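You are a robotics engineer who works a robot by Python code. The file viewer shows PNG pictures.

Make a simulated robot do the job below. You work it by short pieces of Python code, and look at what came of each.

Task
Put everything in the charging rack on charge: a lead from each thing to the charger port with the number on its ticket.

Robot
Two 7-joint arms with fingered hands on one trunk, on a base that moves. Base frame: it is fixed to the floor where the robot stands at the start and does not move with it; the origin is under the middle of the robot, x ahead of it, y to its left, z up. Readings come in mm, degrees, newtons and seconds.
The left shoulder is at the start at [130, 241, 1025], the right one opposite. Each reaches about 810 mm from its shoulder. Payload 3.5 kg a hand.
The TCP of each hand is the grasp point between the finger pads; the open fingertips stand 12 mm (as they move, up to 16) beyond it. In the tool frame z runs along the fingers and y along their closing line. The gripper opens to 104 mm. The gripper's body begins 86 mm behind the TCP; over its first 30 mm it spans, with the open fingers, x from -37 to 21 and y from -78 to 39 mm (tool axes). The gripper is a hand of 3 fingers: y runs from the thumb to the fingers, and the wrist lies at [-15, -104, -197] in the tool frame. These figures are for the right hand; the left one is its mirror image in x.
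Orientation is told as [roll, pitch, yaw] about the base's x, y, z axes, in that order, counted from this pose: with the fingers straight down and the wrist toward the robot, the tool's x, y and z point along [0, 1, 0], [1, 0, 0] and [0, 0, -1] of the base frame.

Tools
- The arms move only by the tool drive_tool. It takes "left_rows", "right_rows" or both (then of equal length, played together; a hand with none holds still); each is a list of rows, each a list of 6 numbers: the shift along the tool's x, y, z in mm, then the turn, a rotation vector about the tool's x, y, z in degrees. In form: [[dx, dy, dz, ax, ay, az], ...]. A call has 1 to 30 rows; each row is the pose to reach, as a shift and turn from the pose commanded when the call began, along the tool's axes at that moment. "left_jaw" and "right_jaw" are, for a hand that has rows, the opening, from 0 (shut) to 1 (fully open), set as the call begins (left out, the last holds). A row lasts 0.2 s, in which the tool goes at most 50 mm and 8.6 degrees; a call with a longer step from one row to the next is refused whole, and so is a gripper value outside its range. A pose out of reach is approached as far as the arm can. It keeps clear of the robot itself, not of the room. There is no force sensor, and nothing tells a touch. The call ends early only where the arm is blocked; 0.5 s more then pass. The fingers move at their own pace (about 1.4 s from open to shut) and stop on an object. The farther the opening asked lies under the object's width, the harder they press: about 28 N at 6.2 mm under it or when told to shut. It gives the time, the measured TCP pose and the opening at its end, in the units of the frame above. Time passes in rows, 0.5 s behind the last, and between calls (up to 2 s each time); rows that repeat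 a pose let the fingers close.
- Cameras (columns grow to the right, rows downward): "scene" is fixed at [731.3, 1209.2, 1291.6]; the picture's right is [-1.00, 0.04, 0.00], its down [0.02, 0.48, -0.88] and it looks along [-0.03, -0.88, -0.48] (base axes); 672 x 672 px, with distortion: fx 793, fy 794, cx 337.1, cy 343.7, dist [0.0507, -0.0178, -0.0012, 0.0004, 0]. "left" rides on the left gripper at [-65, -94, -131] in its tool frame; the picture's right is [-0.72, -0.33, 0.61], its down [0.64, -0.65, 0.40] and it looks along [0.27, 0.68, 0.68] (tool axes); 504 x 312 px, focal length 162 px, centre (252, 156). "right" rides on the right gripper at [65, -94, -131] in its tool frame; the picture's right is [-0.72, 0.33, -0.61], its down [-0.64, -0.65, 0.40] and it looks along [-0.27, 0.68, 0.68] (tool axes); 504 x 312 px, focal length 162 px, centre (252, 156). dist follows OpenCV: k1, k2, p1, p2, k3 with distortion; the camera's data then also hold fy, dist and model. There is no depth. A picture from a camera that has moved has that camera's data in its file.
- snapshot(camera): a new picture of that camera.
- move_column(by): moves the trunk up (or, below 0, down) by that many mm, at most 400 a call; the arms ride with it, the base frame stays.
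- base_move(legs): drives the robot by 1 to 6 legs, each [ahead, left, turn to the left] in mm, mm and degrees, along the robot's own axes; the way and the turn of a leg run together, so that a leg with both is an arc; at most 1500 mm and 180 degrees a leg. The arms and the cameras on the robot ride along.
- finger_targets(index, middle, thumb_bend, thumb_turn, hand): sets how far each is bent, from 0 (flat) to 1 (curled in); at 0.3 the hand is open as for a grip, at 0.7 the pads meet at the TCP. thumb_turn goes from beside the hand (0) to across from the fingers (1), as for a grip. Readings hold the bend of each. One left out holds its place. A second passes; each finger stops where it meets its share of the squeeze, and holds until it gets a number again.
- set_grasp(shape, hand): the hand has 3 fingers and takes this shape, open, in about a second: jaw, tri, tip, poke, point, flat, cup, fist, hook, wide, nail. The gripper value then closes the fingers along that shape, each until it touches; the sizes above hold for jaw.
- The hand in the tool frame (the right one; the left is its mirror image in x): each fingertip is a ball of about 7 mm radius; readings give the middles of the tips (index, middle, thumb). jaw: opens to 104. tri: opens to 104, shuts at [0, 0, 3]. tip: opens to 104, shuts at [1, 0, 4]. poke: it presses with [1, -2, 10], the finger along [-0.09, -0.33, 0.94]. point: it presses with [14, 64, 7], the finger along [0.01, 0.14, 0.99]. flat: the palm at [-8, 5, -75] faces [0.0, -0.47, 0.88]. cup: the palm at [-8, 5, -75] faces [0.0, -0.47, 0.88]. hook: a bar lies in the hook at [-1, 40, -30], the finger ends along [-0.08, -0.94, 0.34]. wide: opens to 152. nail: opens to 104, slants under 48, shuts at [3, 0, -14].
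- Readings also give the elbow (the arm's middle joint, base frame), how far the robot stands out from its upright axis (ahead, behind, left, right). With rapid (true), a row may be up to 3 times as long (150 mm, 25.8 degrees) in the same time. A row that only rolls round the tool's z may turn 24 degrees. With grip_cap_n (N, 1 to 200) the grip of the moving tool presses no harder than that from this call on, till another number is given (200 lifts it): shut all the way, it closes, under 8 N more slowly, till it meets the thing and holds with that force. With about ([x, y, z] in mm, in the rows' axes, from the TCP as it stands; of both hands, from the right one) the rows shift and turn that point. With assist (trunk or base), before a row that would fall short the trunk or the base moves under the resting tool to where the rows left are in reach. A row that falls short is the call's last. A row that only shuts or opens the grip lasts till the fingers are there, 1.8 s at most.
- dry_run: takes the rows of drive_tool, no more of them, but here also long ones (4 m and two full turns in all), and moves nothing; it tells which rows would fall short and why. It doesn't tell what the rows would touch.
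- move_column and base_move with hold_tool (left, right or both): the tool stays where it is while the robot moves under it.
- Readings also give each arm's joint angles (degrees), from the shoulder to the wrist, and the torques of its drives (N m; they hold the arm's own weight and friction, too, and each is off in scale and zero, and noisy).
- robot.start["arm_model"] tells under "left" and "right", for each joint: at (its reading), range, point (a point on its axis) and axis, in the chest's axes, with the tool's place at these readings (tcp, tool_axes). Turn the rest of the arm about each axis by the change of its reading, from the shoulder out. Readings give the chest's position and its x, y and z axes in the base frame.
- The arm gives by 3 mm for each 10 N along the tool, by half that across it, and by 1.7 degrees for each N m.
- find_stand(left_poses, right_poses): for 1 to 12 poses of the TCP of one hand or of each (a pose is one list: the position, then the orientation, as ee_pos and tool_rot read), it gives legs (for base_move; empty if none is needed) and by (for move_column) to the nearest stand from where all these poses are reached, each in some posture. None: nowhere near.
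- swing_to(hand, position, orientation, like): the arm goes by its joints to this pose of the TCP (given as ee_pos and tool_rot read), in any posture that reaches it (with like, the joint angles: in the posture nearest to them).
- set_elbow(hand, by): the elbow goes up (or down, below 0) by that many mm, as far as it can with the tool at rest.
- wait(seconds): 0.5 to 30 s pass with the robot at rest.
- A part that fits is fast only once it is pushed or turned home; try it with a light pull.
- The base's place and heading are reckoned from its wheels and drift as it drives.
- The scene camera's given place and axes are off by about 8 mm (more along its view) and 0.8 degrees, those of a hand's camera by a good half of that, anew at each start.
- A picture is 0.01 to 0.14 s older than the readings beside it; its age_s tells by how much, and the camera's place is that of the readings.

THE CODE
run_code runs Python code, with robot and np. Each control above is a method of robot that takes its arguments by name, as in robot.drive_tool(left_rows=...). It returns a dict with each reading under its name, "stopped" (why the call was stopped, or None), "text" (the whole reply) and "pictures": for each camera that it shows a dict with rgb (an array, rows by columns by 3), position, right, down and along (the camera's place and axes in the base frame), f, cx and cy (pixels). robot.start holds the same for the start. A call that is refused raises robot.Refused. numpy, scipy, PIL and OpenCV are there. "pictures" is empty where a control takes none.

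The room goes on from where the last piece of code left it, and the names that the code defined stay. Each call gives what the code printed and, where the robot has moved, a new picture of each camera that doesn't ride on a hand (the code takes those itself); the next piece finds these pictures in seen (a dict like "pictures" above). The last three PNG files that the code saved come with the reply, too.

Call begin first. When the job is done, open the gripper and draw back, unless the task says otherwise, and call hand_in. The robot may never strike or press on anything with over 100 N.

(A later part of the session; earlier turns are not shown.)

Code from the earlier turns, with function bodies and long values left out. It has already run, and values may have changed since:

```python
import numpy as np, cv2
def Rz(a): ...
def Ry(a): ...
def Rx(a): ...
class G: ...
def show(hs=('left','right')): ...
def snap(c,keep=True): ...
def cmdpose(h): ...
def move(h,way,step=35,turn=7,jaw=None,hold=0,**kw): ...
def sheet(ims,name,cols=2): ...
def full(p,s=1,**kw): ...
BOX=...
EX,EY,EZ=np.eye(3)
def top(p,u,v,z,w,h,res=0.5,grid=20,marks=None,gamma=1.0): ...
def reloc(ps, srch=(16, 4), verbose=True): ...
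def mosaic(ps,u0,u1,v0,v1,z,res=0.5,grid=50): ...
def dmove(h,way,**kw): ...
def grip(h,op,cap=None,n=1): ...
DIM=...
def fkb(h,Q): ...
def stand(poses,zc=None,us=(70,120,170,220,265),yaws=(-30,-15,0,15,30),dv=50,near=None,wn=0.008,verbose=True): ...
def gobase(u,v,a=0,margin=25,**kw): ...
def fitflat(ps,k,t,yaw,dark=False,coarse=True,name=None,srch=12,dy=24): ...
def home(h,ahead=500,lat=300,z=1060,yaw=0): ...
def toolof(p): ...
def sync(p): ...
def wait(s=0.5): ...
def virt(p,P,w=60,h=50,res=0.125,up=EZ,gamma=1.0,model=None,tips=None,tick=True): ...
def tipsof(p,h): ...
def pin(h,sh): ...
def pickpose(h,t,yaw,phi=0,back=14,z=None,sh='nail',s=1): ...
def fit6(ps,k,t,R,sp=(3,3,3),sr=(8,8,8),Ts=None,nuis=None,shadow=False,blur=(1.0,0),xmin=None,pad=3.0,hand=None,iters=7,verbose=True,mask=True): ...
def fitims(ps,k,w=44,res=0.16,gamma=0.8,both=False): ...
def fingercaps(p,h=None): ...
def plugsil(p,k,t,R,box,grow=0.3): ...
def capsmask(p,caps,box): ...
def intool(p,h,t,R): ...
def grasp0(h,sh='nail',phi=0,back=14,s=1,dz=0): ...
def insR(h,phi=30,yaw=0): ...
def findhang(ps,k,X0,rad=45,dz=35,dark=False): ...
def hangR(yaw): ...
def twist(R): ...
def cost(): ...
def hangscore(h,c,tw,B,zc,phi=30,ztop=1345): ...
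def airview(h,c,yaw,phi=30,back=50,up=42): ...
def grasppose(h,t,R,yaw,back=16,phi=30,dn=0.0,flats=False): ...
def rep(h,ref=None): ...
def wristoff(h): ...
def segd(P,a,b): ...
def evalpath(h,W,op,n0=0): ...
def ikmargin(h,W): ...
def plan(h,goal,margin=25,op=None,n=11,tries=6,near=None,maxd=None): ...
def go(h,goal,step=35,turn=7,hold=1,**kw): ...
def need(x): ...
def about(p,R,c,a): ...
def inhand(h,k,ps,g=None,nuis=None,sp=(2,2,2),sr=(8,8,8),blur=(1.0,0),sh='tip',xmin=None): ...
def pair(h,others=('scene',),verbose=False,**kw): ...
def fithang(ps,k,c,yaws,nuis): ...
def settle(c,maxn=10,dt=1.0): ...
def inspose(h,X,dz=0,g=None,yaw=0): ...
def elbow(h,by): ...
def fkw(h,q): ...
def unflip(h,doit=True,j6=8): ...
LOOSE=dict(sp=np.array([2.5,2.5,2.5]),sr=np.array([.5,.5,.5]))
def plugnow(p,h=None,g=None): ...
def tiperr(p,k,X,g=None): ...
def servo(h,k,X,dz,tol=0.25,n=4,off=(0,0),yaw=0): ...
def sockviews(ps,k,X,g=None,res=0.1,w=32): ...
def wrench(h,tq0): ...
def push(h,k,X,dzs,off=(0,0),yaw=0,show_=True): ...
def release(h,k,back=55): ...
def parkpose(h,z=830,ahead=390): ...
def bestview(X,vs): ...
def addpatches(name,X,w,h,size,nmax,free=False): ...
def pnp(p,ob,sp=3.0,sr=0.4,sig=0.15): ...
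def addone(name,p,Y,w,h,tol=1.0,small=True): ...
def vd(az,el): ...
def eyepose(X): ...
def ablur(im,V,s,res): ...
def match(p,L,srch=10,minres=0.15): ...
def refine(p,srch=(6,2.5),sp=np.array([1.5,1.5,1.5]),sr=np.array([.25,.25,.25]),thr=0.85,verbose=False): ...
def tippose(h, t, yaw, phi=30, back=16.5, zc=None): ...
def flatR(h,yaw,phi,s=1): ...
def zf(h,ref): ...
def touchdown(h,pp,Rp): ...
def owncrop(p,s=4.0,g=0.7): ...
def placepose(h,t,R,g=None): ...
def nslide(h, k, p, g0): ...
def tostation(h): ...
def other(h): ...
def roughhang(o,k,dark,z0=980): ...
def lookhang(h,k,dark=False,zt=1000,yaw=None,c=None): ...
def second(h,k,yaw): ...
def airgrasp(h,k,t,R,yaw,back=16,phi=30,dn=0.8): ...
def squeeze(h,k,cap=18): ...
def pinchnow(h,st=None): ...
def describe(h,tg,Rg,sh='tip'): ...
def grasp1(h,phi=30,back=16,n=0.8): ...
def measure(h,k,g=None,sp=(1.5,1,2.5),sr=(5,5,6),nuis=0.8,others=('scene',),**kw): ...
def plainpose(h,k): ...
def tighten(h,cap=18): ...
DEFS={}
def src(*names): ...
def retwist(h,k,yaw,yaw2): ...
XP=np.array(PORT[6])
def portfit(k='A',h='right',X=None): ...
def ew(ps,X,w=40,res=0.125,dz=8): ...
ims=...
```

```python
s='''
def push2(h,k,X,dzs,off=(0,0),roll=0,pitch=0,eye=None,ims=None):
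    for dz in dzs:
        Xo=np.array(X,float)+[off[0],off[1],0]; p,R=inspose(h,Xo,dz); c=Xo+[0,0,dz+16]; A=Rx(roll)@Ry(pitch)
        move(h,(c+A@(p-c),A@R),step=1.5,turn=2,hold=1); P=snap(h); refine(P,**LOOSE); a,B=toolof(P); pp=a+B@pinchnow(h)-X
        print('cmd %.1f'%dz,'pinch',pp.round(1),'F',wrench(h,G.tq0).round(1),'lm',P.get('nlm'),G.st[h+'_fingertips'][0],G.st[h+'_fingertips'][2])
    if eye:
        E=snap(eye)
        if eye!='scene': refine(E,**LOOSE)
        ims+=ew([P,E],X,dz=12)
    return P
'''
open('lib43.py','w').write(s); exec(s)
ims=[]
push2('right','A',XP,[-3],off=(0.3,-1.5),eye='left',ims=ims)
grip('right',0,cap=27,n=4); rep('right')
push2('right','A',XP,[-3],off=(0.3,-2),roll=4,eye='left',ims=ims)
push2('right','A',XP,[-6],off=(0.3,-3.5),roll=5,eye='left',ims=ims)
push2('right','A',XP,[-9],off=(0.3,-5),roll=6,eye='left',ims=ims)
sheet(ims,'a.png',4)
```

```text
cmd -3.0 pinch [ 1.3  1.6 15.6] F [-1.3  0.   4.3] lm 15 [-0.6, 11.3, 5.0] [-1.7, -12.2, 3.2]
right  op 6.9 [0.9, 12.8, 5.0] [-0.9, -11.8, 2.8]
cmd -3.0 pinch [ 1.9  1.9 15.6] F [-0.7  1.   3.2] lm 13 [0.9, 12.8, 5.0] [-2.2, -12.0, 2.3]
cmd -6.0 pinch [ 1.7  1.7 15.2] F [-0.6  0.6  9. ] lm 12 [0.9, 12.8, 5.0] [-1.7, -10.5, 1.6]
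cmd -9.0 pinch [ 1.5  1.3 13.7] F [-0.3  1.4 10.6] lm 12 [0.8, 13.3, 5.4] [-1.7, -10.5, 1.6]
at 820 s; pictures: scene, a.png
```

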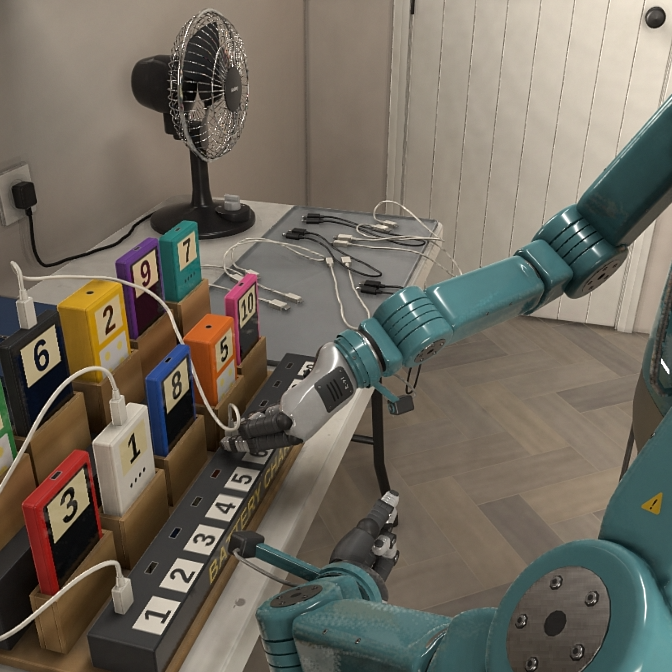

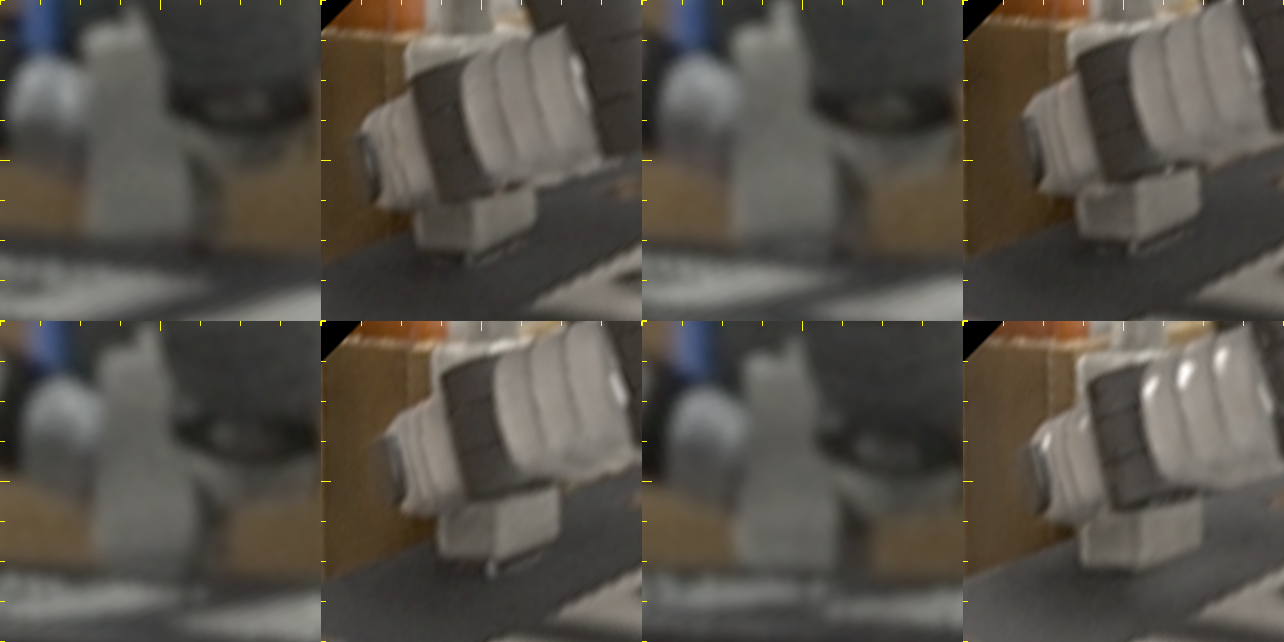

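```python
ims=[]
push2('right','A',XP,[-11.5],off=(0.3,-6),roll=6,eye='left',ims=ims)
push2('right','A',XP,[-6],off=(0.3,-3),roll=6)
push2('right','A',XP,[-2.5],off=(0.3,-1),roll=6,eye='left',ims=ims)
push2('right','A',XP,[1.0],off=(0.3,1),roll=6,eye='left',ims=ims)
push2('right','A',XP,[-3],off=(0.3,-1),roll=6,eye='left',ims=ims)
sheet(ims,'a.png',4)
```

```text
cmd -11.5 pinch [ 0.9  0.6 12.9] F [ 2.7  5.9 10.8] lm 12 [-0.8, 12.4, 4.9] [-1.7, -10.5, 1.6]
cmd -6.0 pinch [ 1.   0.8 13.9] F [2.1 2.3 3.9] lm 12 [0.6, 13.0, 3.9] [-0.9, -11.4, 2.6]
cmd -2.5 pinch [ 1.2  0.6 14.5] F [-3.5 -4.5  3.4] lm 12 [2.4, 11.9, 5.8] [-0.9, -12.2, 3.0]
cmd 1.0 pinch [ 1.6  1.2 15.4] F [-1.1 -4.1 -2.9] lm 12 [2.4, 11.9, 5.8] [0.4, -11.8, 2.1]
cmd -3.0 pinch [ 1.3  1.  15. ] F [ 0.2 -1.9  0.5] lm 12 [2.4, 11.9, 5.8] [0.4, -11.8, 2.1]
at 825 s; pictures: scene, a.png
```

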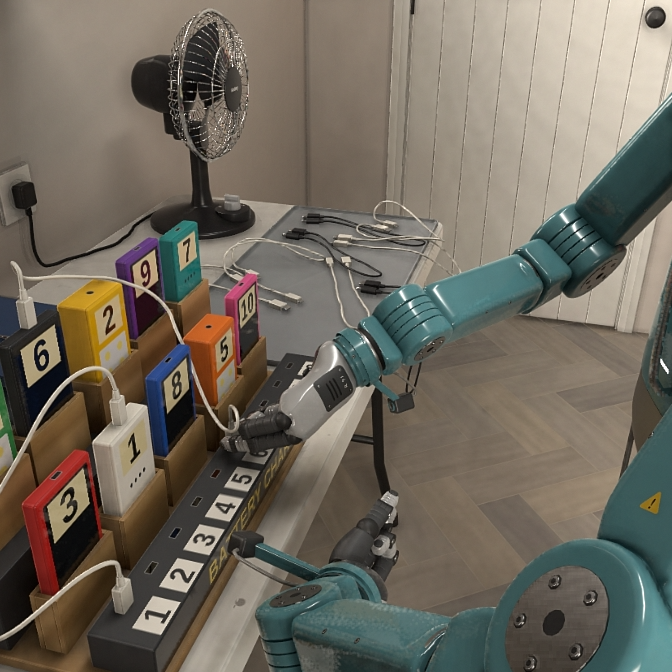

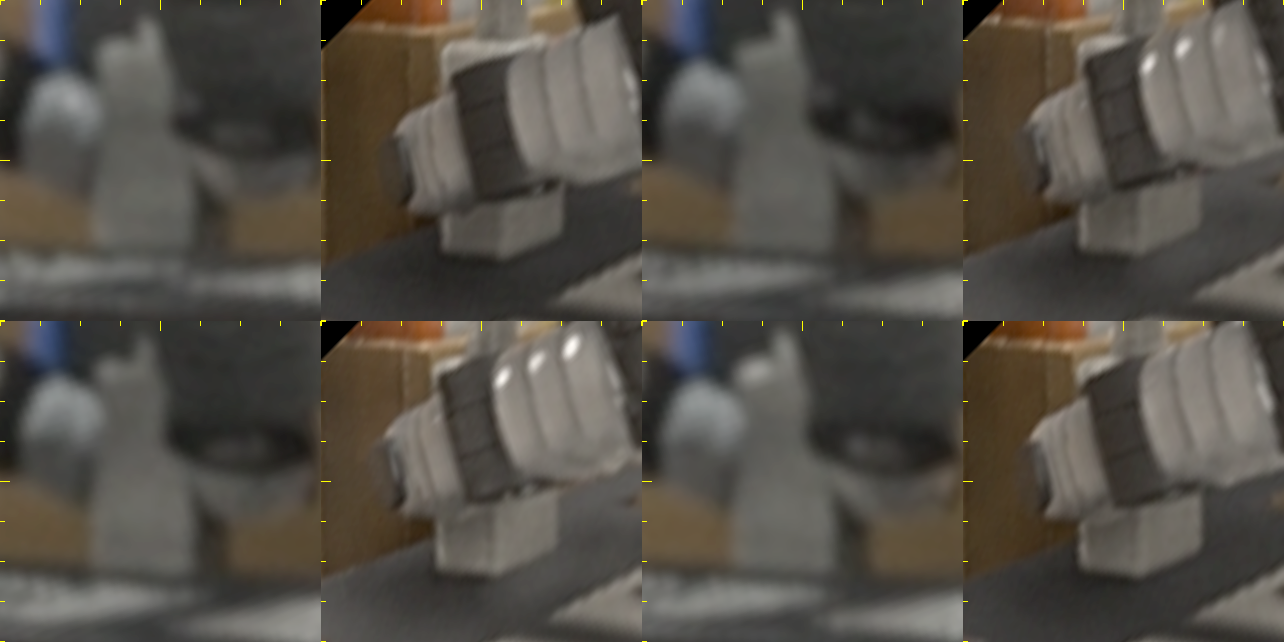

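```python
pb=release('right','A'); Lp=snap('left'); refine(Lp,**LOOSE); S=snap('scene')
sheet([virt(p,XP+[0,0,30],110,110,0.25,gamma=0.7) for p in (pb,Lp,S)],'a.png',3); show()
```

```text
left [443.3 767.9 770.2] rpy [-162.3   74.7  -81.7] open 5.8 q [40, 46, -74, 78, 141, -52, 58]
right [563.6 740.6 827.6] rpy [-62.   -4.   92.1] open 29.1 q [29, 13, -60, 100, -7, -34, -36]
base [ 67.5 666.8  -0.3] chest [ 121.  667. 1185.] t 829.1
at 829 s; pictures: scene, a.png
```

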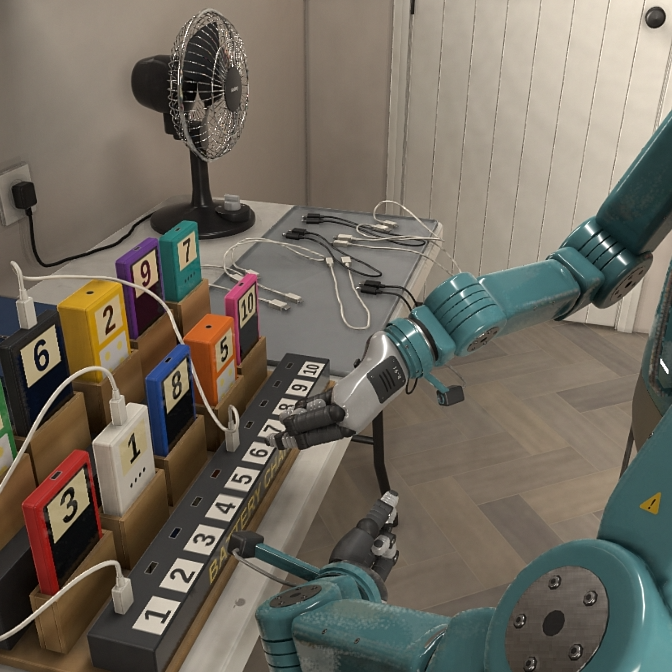

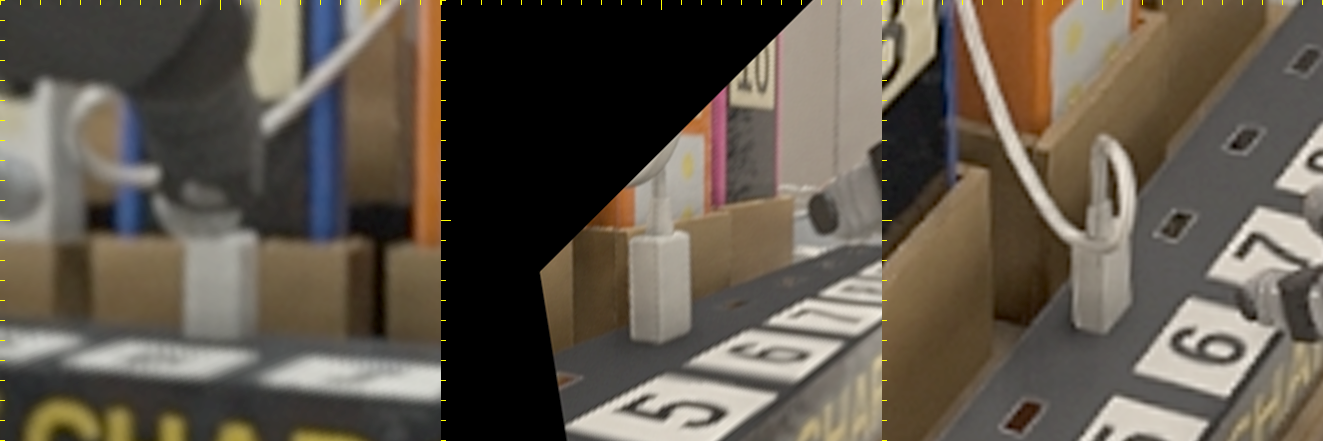

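```python
BOX['port6']=((610,725,780),(660,790,860))
p,R=cmdpose('right'); need(move('right',[(p+[-30,-30,60],R),(p+[-40,-120,200],R)],step=25))
pe,Re=eyepose(XP); need(dmove('left',(pe+[-40,150,40],Re),step=25,margin=8))
need(go('left',home('left',z=1180,ahead=470)))
need(go('right',home('right',z=1120,ahead=520,lat=250)))
show()
import pickle
print([k for k in dir(G) if not k.startswith('__')])
```

```text
left [ 539.5  967.3 1178.3] rpy [-0.3  0.  -0.4] open 5.8 q [101, 63, -53, 116, 79, -101, 47]
right [ 583.6  416.6 1120.6] rpy [-0.5  0.2 -0.7] open 29.1 q [76, 39, -30, 114, 52, -116, 42]
base [ 67.6 666.8  -0.3] chest [ 122.  666. 1186.] t 843.6
['W', 'cmd', 'ct', 'done', 'eye', 'fit', 'g', 'hang', 'he', 'hv', 'ims', 'keep', 'last', 'n', 'pics', 'pre', 'scene', 'st', 'tol', 'tq0', 'zmat', 'zpick', 'ztop']
at 844 s; pictures: scene
```

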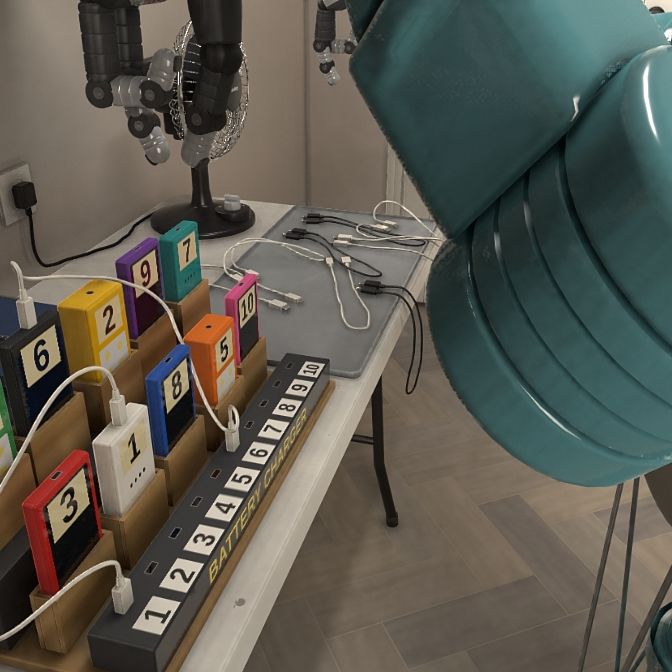

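```python
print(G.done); G.done.append(6) if isinstance(G.done,list) else None
tA=np.array([612,190,746.]); yA=-3
pp,Rp=tippose('right',tA,yA,28)
poses=[('right',pp,Rp),('right',pp+[0,0,140],Rp),('right',pp+Rz(yA)@[-45,0,45],Rp)]
for zc in (1130,1186,1232): stand(poses,zc,us=(70,120,170,220),yaws=(-45,-30,-15,0))
src('findflat','baseclear')
```

```text
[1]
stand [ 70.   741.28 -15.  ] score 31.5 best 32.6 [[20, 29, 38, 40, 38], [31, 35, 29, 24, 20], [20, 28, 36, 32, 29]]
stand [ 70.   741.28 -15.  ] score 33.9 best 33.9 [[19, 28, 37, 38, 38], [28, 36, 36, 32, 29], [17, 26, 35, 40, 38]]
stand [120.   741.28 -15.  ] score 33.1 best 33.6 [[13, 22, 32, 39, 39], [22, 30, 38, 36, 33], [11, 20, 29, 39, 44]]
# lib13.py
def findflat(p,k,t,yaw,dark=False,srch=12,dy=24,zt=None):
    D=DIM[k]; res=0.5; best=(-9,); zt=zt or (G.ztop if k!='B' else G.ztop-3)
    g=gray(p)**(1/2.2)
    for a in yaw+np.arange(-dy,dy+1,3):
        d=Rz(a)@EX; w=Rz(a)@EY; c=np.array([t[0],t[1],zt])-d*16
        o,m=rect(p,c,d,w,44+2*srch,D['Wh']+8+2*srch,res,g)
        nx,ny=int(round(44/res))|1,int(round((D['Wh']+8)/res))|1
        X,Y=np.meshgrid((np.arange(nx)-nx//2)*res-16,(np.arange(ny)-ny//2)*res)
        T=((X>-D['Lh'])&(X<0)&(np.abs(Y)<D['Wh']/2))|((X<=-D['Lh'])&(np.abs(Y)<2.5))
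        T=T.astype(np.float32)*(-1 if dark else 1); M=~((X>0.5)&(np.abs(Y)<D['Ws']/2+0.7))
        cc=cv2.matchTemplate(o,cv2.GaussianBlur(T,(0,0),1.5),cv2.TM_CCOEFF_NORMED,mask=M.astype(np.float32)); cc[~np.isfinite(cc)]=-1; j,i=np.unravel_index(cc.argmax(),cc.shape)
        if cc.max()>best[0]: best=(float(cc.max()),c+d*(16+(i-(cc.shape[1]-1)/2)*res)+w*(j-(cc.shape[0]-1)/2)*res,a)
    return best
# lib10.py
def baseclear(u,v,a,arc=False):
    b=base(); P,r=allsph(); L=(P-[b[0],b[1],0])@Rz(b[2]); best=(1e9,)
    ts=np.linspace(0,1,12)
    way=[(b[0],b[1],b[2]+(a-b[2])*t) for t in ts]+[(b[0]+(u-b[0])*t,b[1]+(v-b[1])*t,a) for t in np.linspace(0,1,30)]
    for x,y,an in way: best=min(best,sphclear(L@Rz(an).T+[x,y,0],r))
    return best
at 844 s; pictures: none, as the robot has not moved
```

```python
need(gobase(70,735,-15)); wait(0.5); reloc([snap('left'),snap('right')])
grip('right',21,cap=200,n=1)
need(go('right',(pp+Rz(yA)@[-60,0,170],Rp))); P=snap('right'); refine(P,verbose=True,**LOOSE)
mosaic([P],520,880,-170,420,746,res=0.5).save('a.png'); full(P,2).save('b.png'); show()
```

```text
left dx [ 0.9  -2.07 -1.39 -0.03 -0.02 -0.19] lm 17/17 med 0.05
right dx [-0.75 -3.6   0.1   0.07 -0.01 -0.15] lm 11/12 med 0.08
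right no landmarks
left [ 601.9  908.8 1177.4] rpy [ -0.4  -0.2 -14.7] open 5.8 q [101, 63, -53, 116, 79, -102, 47]
right [534.5 192.7 926.9] rpy [ 28.2  -0.1 -92.9] open 21.7 q [44, 47, -31, 103, 14, -95, 111]
base [ 72.1 732.4 -15. ] chest [ 123.  720. 1184.] t 852.1
at 852 s; pictures: scene, a.png, b.png
```

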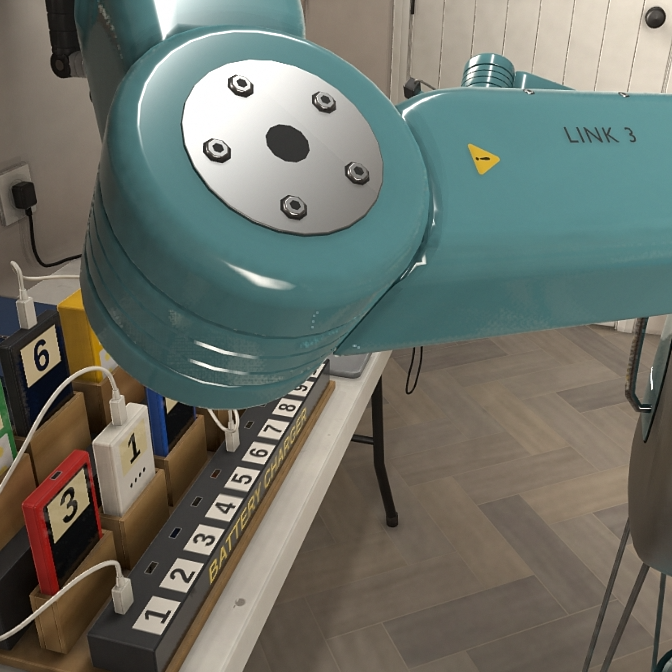

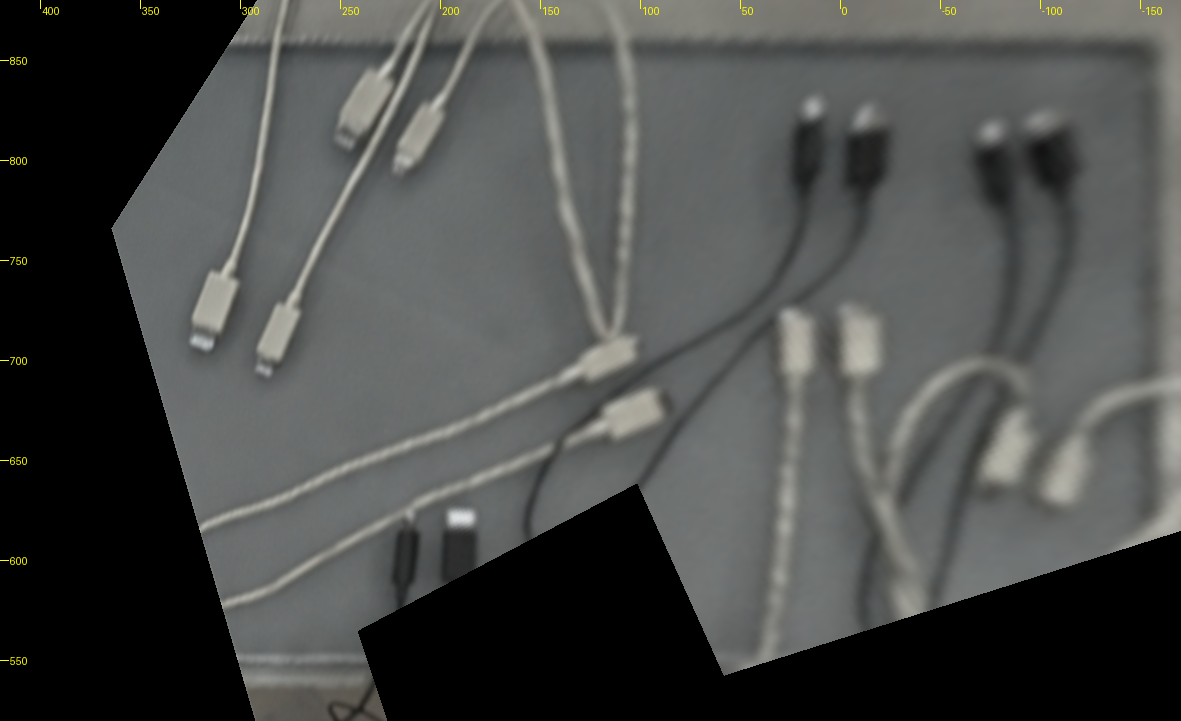

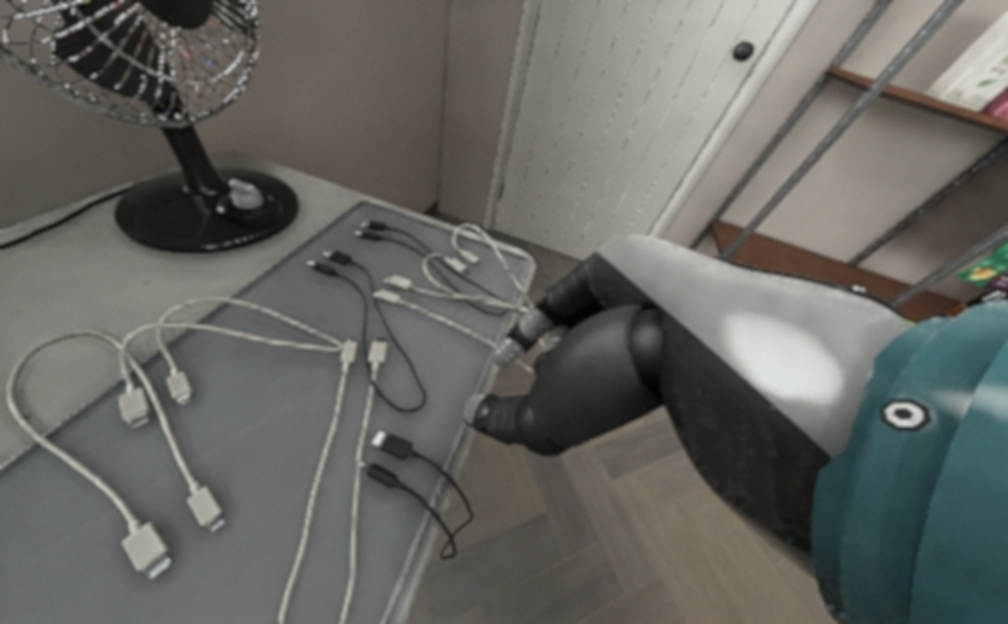

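```python
tA=np.array([617,190,746.]); yA=-1; pp,Rp=tippose('right',tA,yA,28)
need(move('right',(pp+Rz(yA)@[-45,0,45],Rp),step=25,hold=2)); P=snap('right'); refine(P,verbose=True)
tA,yA=fitflat([P],'A',tA,yA,dark=True); i1=G.ims
tB,yB=fitflat([P],'B',np.array([616,216,746.]),-5,dark=True); i1+=G.ims
sheet(i1+[top(P,600,203,747,64,64,0.2,10,gamma=0.6)],'a.png',3)
```

```text
right no landmarks
flat A [616.  189.9 746. ] -0.9 ncc 0.81 dx [ 2.4 -1.3  3.1] [0.063]
flat B [614.9 215.1 746.8] -6.9 ncc 0.81 dx [2.1 0.2 1.1] [0.097]
at 854 s; pictures: scene, a.png
```

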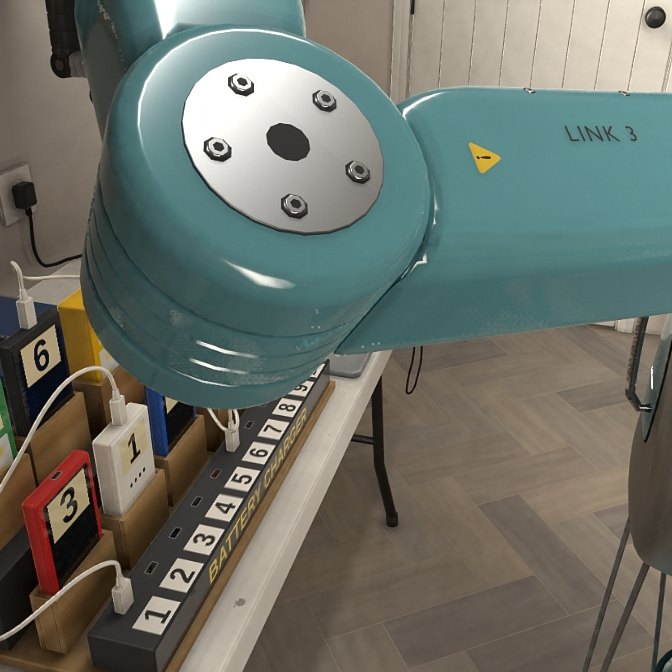

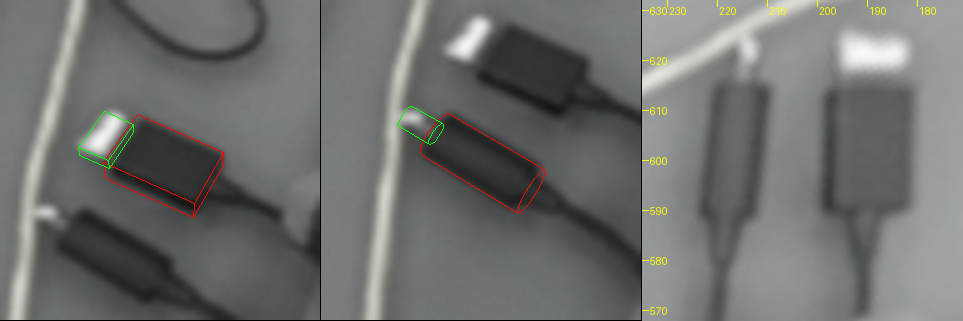

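```python
DIM['B']['Lh']=26
rep('right'); grip('right',16.5,n=5); rep('right'); print(pin('right','tip'),pinchnow('right'))
pp,Rp=tippose('right',tA+Rz(yA)@[0,-0.3,0],yA,28)
need(move('right',[(pp+[0,0,24],Rp)],step=20)); need(move('right',[(pp+[0,0,12],Rp)],step=7,hold=2)); P=snap('right'); rep('right',pp)
T=np.array(G.st['right_fingertips']); a,A=toolof(P); print((T@A.T+a).round(1))
tA2,yA2=fitflat([P],'A',tA,yA,dark=True,coarse=False)
sheet(G.ims+[owncrop(P)],'a.png',2)
```

```text
right  op 21.7 [-0.5, 17.9, 3.6] [0.0, -18.7, 2.9]
right  op 16.8 [-0.7, 15.0, 3.9] [0.2, -15.3, 3.0]
[ 0.5 -0.5  4.3] [0.5  0.15 4.3 ]
right dpos [ 1.1  0.5 13.4] op 16.9 [-0.7, 15.0, 3.9] [0.2, -15.3, 3.0]
[[598.2 174.3 765.6]
 [566.7 193.9 806. ]
 [599.  204.6 766.8]]
flat A [616.3 190.4 746. ] -3.4 ncc 0 dx [ 0.3  0.5 -2.5] [0.095]
at 858 s; pictures: scene, a.png
```

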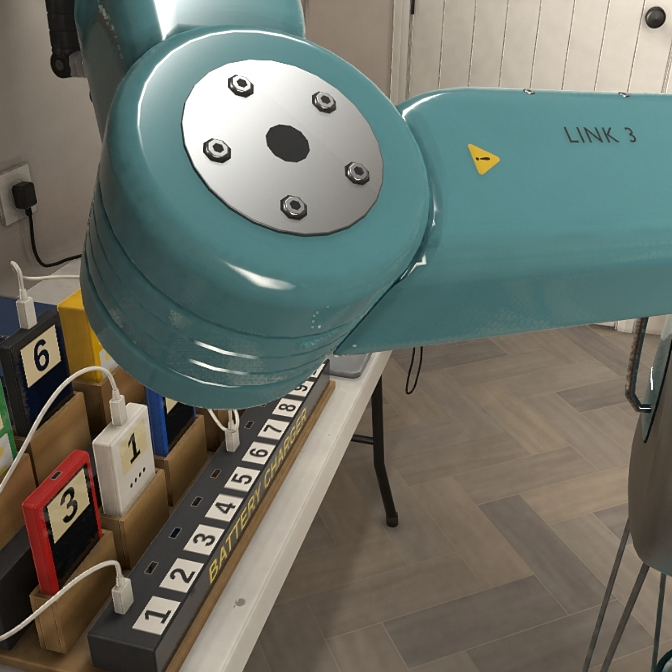

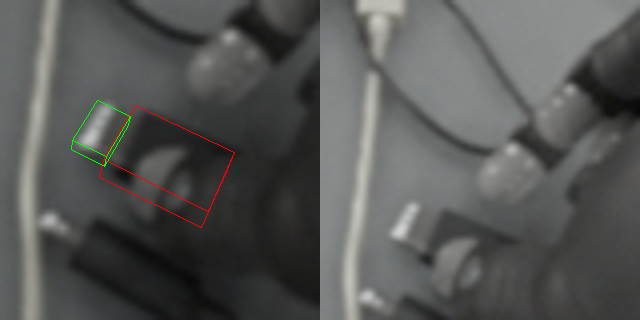

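```python
pp,Rp=tippose('right',np.array([616.1,190.2,746]),-1.5,28); sync(P)
G.tq0=np.array(G.st['right_joint torques']); o=[]
for dz in [6,3,0,-2]:
    need(move('right',[(pp+[0,0,dz],Rp)],step=2.5,hold=1)); o.append(zf('right',pp))
print(o); pa=snap('right')
grip('right',0,cap=4,n=8); rep('right'); pb=snap('right')
need(move('right',[(pp+[0,0,16],Rp)],step=4,hold=1)); rep('right'); pc=snap('right')
g=inhand('right','A',[pc],grasp1('right',28,16.5,5.5),sp=(2,0.7,2.5),sr=(5,5,6),blur=(1.5,0))
sheet([owncrop(x,g=0.6) for x in (pa,pb,pc)]+[i.resize((320,320)) for i in fitims([pc],'A',gamma=0.6)],'a.png',4)
```

```text
['dz 6.0 F 1.6', 'dz 2.7 F 1.4', 'dz 1.2 F 4.5', 'dz 1.0 F 6.8']
right  op 11.1 [1.0, 13.7, 4.0] [0.3, -14.2, 2.9]
right  op 10.7 [-0.5, 13.0, 3.9] [-0.8, -13.5, 3.3]
fit A dx [ 0.8  0.2 -1.9 -0.3  0.2 -2.1] sd [0.82 0.64 1.47 4.75 4.61 4.17] [0.097]
right pinch(back,w,n) [17.3 -0.9  7.4] rot(tw,pitch,yaw) [-0.2 -1.8 -2.1] tip [18.9  0.1 22.5]
at 865 s; pictures: scene, a.png
```

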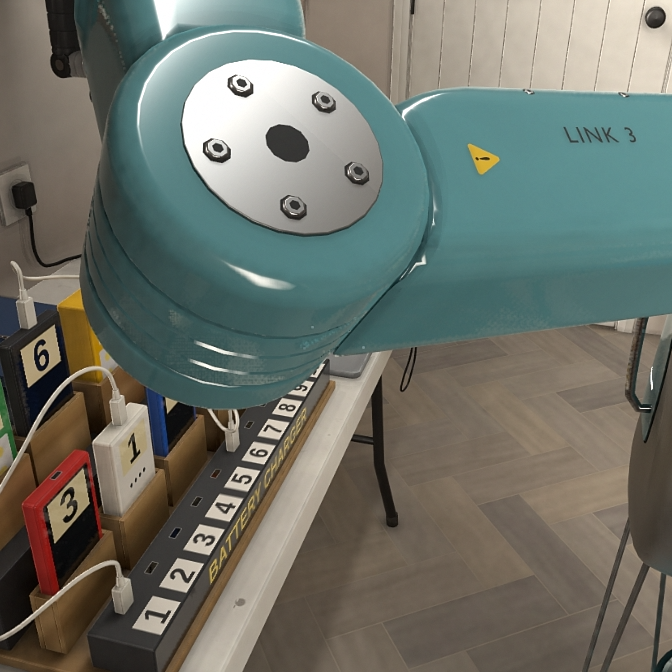

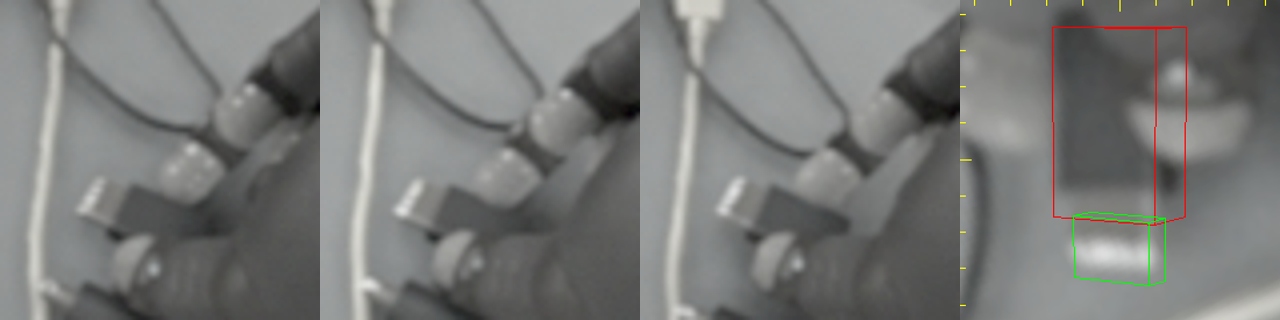

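```python
src('View','render','_cover','gn','fingercaps','capsmask','prism','rring','cring','rect','cost')
```

```text
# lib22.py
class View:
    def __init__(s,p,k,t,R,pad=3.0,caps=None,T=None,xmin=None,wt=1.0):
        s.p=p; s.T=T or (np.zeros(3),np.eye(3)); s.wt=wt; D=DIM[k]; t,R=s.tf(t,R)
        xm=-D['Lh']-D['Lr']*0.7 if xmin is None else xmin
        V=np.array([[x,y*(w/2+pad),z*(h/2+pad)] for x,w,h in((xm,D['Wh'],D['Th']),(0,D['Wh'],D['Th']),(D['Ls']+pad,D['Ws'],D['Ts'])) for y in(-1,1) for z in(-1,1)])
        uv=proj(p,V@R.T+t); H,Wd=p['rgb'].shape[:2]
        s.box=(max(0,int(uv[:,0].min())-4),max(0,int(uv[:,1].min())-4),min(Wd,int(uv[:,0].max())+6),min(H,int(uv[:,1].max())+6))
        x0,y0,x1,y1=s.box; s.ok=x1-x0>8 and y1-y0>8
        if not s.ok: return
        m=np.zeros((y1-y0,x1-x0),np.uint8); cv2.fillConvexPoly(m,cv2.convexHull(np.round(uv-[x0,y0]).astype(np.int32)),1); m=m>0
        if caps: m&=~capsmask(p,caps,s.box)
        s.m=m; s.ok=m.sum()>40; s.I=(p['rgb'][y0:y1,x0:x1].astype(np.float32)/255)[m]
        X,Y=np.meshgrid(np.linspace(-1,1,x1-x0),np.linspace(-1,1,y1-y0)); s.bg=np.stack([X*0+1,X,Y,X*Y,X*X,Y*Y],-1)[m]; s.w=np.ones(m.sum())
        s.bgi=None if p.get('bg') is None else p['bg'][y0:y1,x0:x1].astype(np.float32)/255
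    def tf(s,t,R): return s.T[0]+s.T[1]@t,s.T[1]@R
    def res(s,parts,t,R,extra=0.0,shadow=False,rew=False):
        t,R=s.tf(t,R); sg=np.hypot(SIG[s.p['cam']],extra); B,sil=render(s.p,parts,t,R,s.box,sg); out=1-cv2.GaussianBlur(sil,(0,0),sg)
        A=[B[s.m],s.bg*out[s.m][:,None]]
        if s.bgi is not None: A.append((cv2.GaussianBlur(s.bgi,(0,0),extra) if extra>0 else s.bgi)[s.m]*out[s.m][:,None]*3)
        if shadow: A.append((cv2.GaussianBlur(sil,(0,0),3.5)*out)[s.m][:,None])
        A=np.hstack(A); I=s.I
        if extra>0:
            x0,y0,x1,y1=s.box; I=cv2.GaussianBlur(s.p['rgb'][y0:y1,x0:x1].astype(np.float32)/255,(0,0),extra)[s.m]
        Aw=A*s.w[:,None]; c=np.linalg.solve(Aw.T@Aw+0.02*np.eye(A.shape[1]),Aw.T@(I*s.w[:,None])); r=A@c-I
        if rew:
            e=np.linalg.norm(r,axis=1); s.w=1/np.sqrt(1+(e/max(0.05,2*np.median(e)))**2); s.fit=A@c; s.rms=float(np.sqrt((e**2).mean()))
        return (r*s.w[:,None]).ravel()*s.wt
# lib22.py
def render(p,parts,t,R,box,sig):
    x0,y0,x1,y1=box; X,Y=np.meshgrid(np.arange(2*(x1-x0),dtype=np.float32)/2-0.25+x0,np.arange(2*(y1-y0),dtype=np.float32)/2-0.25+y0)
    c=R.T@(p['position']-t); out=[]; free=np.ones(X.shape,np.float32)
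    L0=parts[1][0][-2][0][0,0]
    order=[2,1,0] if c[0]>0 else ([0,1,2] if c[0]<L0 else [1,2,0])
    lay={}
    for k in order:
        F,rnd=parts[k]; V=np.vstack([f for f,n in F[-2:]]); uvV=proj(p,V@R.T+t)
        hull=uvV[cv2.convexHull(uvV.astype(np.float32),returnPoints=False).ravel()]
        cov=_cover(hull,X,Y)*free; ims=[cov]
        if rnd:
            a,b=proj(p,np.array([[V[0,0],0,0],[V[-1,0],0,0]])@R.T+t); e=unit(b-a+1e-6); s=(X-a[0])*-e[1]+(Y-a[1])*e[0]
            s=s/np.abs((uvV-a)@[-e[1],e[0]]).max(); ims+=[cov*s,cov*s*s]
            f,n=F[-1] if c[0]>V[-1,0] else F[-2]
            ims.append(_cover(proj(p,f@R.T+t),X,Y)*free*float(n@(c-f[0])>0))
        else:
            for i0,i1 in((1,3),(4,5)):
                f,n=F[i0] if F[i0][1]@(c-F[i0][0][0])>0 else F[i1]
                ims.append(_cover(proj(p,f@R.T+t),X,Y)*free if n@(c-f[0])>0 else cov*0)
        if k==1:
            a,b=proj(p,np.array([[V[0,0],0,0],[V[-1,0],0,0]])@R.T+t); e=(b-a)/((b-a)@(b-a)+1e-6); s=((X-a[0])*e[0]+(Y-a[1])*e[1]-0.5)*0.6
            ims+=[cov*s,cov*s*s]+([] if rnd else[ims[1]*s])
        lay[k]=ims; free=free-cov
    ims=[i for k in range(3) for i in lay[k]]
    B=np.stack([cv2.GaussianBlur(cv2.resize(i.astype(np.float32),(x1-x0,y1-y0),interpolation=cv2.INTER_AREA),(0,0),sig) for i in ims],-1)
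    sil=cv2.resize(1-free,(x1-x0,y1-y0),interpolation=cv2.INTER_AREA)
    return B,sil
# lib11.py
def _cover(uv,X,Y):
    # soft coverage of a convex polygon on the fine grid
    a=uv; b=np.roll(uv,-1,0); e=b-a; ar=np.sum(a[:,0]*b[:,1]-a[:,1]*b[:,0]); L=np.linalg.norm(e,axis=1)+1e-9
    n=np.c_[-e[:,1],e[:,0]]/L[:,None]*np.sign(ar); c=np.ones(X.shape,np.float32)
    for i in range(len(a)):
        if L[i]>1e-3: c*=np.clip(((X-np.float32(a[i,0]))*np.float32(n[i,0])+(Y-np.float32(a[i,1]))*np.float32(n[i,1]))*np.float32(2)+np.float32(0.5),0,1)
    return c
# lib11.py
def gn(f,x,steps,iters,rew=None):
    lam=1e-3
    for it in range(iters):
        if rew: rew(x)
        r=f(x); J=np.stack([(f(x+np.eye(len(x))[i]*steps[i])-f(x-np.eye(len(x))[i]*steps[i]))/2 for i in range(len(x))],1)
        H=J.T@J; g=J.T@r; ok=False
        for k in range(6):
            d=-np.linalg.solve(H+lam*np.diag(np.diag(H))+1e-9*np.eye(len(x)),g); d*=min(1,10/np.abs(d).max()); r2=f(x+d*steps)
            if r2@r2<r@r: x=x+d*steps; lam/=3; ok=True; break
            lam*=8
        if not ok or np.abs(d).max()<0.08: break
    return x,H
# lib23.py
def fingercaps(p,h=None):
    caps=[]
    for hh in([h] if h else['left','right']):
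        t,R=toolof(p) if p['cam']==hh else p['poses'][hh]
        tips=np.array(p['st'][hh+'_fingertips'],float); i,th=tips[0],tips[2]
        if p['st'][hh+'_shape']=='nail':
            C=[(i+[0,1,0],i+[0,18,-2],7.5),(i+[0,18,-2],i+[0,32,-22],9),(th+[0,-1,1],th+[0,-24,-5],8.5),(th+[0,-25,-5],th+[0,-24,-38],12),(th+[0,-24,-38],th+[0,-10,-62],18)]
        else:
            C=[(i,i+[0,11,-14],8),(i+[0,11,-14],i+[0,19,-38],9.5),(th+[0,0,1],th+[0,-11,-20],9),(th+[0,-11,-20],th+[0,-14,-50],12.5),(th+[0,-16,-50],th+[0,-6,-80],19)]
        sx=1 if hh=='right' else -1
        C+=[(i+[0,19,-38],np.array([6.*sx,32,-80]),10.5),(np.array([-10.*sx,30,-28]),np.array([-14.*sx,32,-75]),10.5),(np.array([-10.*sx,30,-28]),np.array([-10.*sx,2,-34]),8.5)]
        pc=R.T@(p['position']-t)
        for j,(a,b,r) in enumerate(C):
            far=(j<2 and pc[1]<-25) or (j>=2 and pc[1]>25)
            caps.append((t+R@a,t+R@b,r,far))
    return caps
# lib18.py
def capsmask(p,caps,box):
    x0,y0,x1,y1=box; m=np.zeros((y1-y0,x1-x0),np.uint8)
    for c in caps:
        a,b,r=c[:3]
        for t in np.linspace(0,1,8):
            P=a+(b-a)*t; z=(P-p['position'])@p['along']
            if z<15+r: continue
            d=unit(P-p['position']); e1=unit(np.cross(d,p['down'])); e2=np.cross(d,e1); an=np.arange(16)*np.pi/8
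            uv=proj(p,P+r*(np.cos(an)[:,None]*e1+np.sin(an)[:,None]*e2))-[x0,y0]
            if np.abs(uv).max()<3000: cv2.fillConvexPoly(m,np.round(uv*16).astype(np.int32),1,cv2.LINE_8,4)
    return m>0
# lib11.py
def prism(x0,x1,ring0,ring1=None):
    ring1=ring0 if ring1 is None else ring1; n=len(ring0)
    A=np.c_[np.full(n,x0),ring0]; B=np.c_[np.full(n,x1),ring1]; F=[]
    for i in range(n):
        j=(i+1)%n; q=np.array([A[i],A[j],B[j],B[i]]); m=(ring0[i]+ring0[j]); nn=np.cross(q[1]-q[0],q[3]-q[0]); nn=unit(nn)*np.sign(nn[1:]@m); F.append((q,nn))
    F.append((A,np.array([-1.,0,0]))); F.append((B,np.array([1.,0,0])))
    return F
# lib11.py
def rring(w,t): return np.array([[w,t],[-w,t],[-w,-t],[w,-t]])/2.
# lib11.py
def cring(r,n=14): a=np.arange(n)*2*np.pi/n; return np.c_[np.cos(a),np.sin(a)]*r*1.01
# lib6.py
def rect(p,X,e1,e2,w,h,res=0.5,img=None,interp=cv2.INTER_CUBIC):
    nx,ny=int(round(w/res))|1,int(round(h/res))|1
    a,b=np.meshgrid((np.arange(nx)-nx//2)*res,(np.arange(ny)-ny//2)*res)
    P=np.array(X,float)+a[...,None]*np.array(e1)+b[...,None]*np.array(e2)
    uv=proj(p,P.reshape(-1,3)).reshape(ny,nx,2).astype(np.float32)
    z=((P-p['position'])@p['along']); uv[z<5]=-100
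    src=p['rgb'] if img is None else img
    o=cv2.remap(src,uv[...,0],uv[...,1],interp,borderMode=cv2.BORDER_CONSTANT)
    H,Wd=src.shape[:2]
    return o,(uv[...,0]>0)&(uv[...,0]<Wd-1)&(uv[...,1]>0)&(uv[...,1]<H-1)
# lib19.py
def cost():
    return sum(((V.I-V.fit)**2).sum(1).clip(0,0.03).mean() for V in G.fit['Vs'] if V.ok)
at 865 s; pictures: none, as the robot has not moved
```

```python
s=DEFS['render'][1].replace("        lay[k]=ims;","""        if k==2:
            a,b=proj(p,np.array([[V[0,0],0,0],[V[-1,0],0,0]])@R.T+t); w_=proj(p,np.array([[V[0,0],2,0]])@R.T+t)[0]-a
            e=(b-a) if (rnd or abs(unit(w_)@unit(b-a+1e-6))>0.8) else np.array([-w_[1],w_[0]]); e=e/(e@(b-a)+1e-6); s=(X-a[0])*e[0]+(Y-a[1])*e[1]
            ims+=[cov*np.clip(1-np.abs(s-c_)*3,0,1) for c_ in(0.4,0.73,1.06)]
        lay[k]=ims;""")
open('lib44.py','w').write(s); exec(s)
ims=[]
for b in (13,16.5):
    g=inhand('right','A',[pc],grasp1('right',28,b,6),sp=(2,0.7,2.5),sr=(5,5,6),blur=(1.5,0)); print(cost()); ims+=fitims([pc],'A',gamma=0.6,res=0.14)
g_=inhand('right','A',[pb],grasp1('right',28,15,6),sp=(2,0.7,2.5),sr=(5,5,6),blur=(1.5,0)); ims+=fitims([pb],'A',gamma=0.6,res=0.14,both=True)
sheet(ims,'a.png',4)
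```

```text
fit A dx [ 1.1  0.2 -1.2 -0.2 -1.1 -1.9] sd [0.43 0.64 1.24 4.74 4.29 2.61] [0.049]
right pinch(back,w,n) [13.9 -0.7  7.5] rot(tw,pitch,yaw) [-0.2 -3.1 -1.9] tip [16.2  0.1 20.7]
0.002290873405923691
fit A dx [-0.5  0.1 -1.6 -0.2 -1.1 -1.5] sd [0.47 0.64 1.21 4.74 4.13 2.53] [0.056]
right pinch(back,w,n) [15.8 -0.6  7.9] rot(tw,pitch,yaw) [-0.1 -3.1 -1.5] tip [17.8  0.1 21.9]
0.0028091291531012735
fit A dx [-0.6  0.3 -2.2 -0.3  0.3 -0.3] sd [0.41 0.63 1.22 4.75 4.26 2.62] [0.047]
right pinch(back,w,n) [14.4 -0.4  8.1] rot(tw,pitch,yaw) [-0.3 -1.7 -0.3] tip [16.  -0.2 21.8]
at 865 s; pictures: a.png
```

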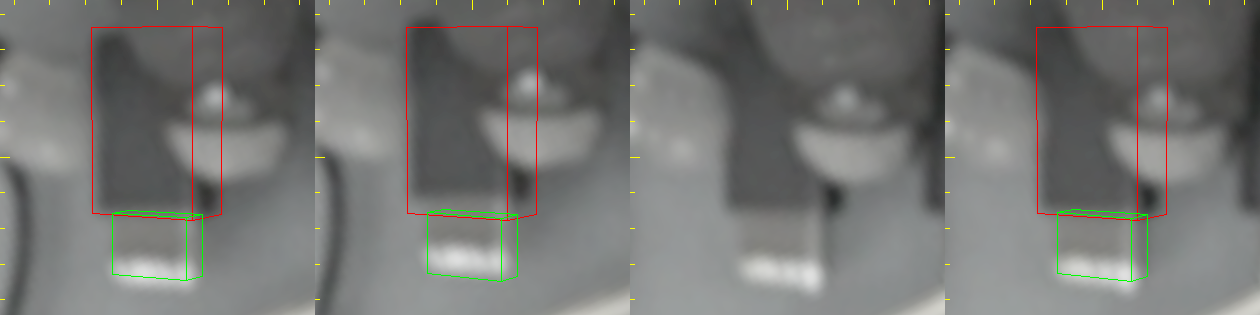

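```python
G.g['right']=inhand('right','A',[pc],grasp1('right',28,14,7),sp=(2,0.7,2.5),sr=(5,5,6),blur=(1.5,0))
need(move('right',[(pp+[-8,6,26],Rp)],step=6,hold=2)); P=snap('right')
tB,yB=fitflat([P],'B',tB,yB,dark=True,srch=6,dy=12)
sheet(G.ims+[virt(P,tB-Rz(yB)@EX*10,56,56,0.175,up=-(Rz(yB)@EX),gamma=0.5),owncrop(P,g=0.6)],'a.png',3); rep('right')
```

```text
fit A dx [ 0.2  0.1 -0.6 -0.3 -1.2 -1.7] sd [0.44 0.64 1.23 4.76 4.32 2.61] [0.049]
right pinch(back,w,n) [14.  -0.6  7.9] rot(tw,pitch,yaw) [-0.3 -3.2 -1.7] tip [16.2  0.2 21. ]
flat B [614.3 217.9 746.8] -3.3 ncc 0.58 dx [ 5.3 -0.2  0.6] [0.067]
right  op 10.7 [-0.5, 13.0, 3.9] [-0.8, -13.5, 3.3]
at 866 s; pictures: scene, a.png
```

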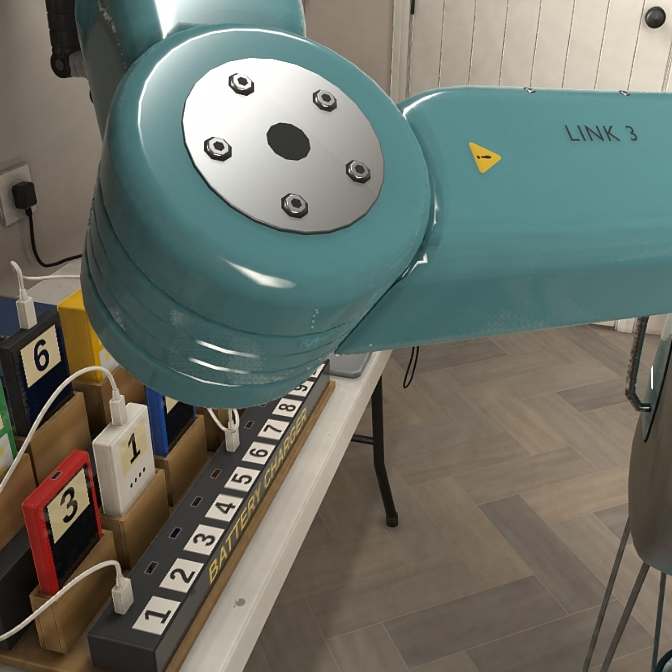

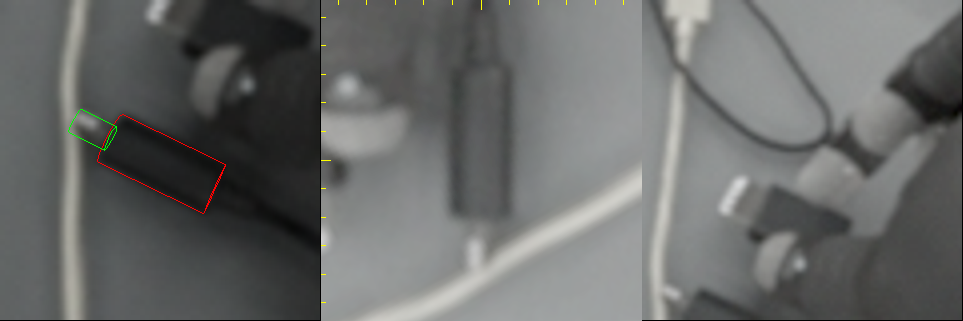

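```python
s='''
def deepen(h,k,tN,yN,ztop,dzs=(1,-1,-2,-3,-4,-5,-6),want=3.6,first=True):
    if first:
        G.g0=G.g[h]; G.ped=placepose(h,[tN[0],tN[1],ztop+4.3],Rz(yN)); p,R=G.ped
        c=cmdpose(h)[0]; need(move(h,[(np.array([p[0],p[1],max(c[2],p[2]+7)]),R),(p+[0,0,5],R)],step=7,hold=1)); G.tq0=np.array(G.st[h+'_joint torques'])
        P=snap(h); nslide(h,k,P,G.g0); G.n0=G.n; G.ims=[owncrop(P,3,0.6)]; grip(h,0,cap=2,n=2)
    p,R=G.ped
    for dz in dzs:
        need(move(h,(p+[0,0,dz],R),step=2,hold=1)); P=snap(h); print('cmd',dz,zf(h,p),end=' '); g=nslide(h,k,P,G.g0)
        if G.n<=want: break
    G.g[h]=g; G.ims+=[owncrop(P,3,0.6)]+fitims([P],k,gamma=0.6,res=0.183); rep(h)
'''
open('lib45.py','w').write(s); exec(s)
DIM['B'].update(Wh=10.5,Th=10.5)
deepen('right','A',tB+[1,0,0],yB,752.2,dzs=(1,-1,-2,-3)); sheet(G.ims,'a.png',4)
```

```text
right pinch(back,w,n) [14.  -0.7  7.9] rot(tw,pitch,yaw) [-0.3 -3.5 -2.4] tip [16.3  0.3 21. ]
cmd 1 dz 0.3 F 1.5 right pinch(back,w,n) [14.2  0.2  7.9] rot(tw,pitch,yaw) [-0.4 -3.3 -2.2] tip [16.3  0.2 21.1]
cmd -1 dz -1.1 F 4.1 right pinch(back,w,n) [14.  -0.5  7.1] rot(tw,pitch,yaw) [-0.3 -3.4 -1.8] tip [16.6  0.2 20.3]
cmd -2 dz -1.0 F 4.9 right pinch(back,w,n) [14.1 -0.4  6.7] rot(tw,pitch,yaw) [-0.3 -3.2 -1.5] tip [16.8  0.2 20. ]
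cmd -3 dz -2.8 F 4.1 right pinch(back,w,n) [14.1 -0.5  5. ] rot(tw,pitch,yaw) [-0.3 -3.2 -1.8] tip [17.5  0.2 18.5]
right  op 12.8 [-0.5, 13.0, 3.9] [1.4, -13.7, 3.0]
at 871 s; pictures: scene, a.png
```

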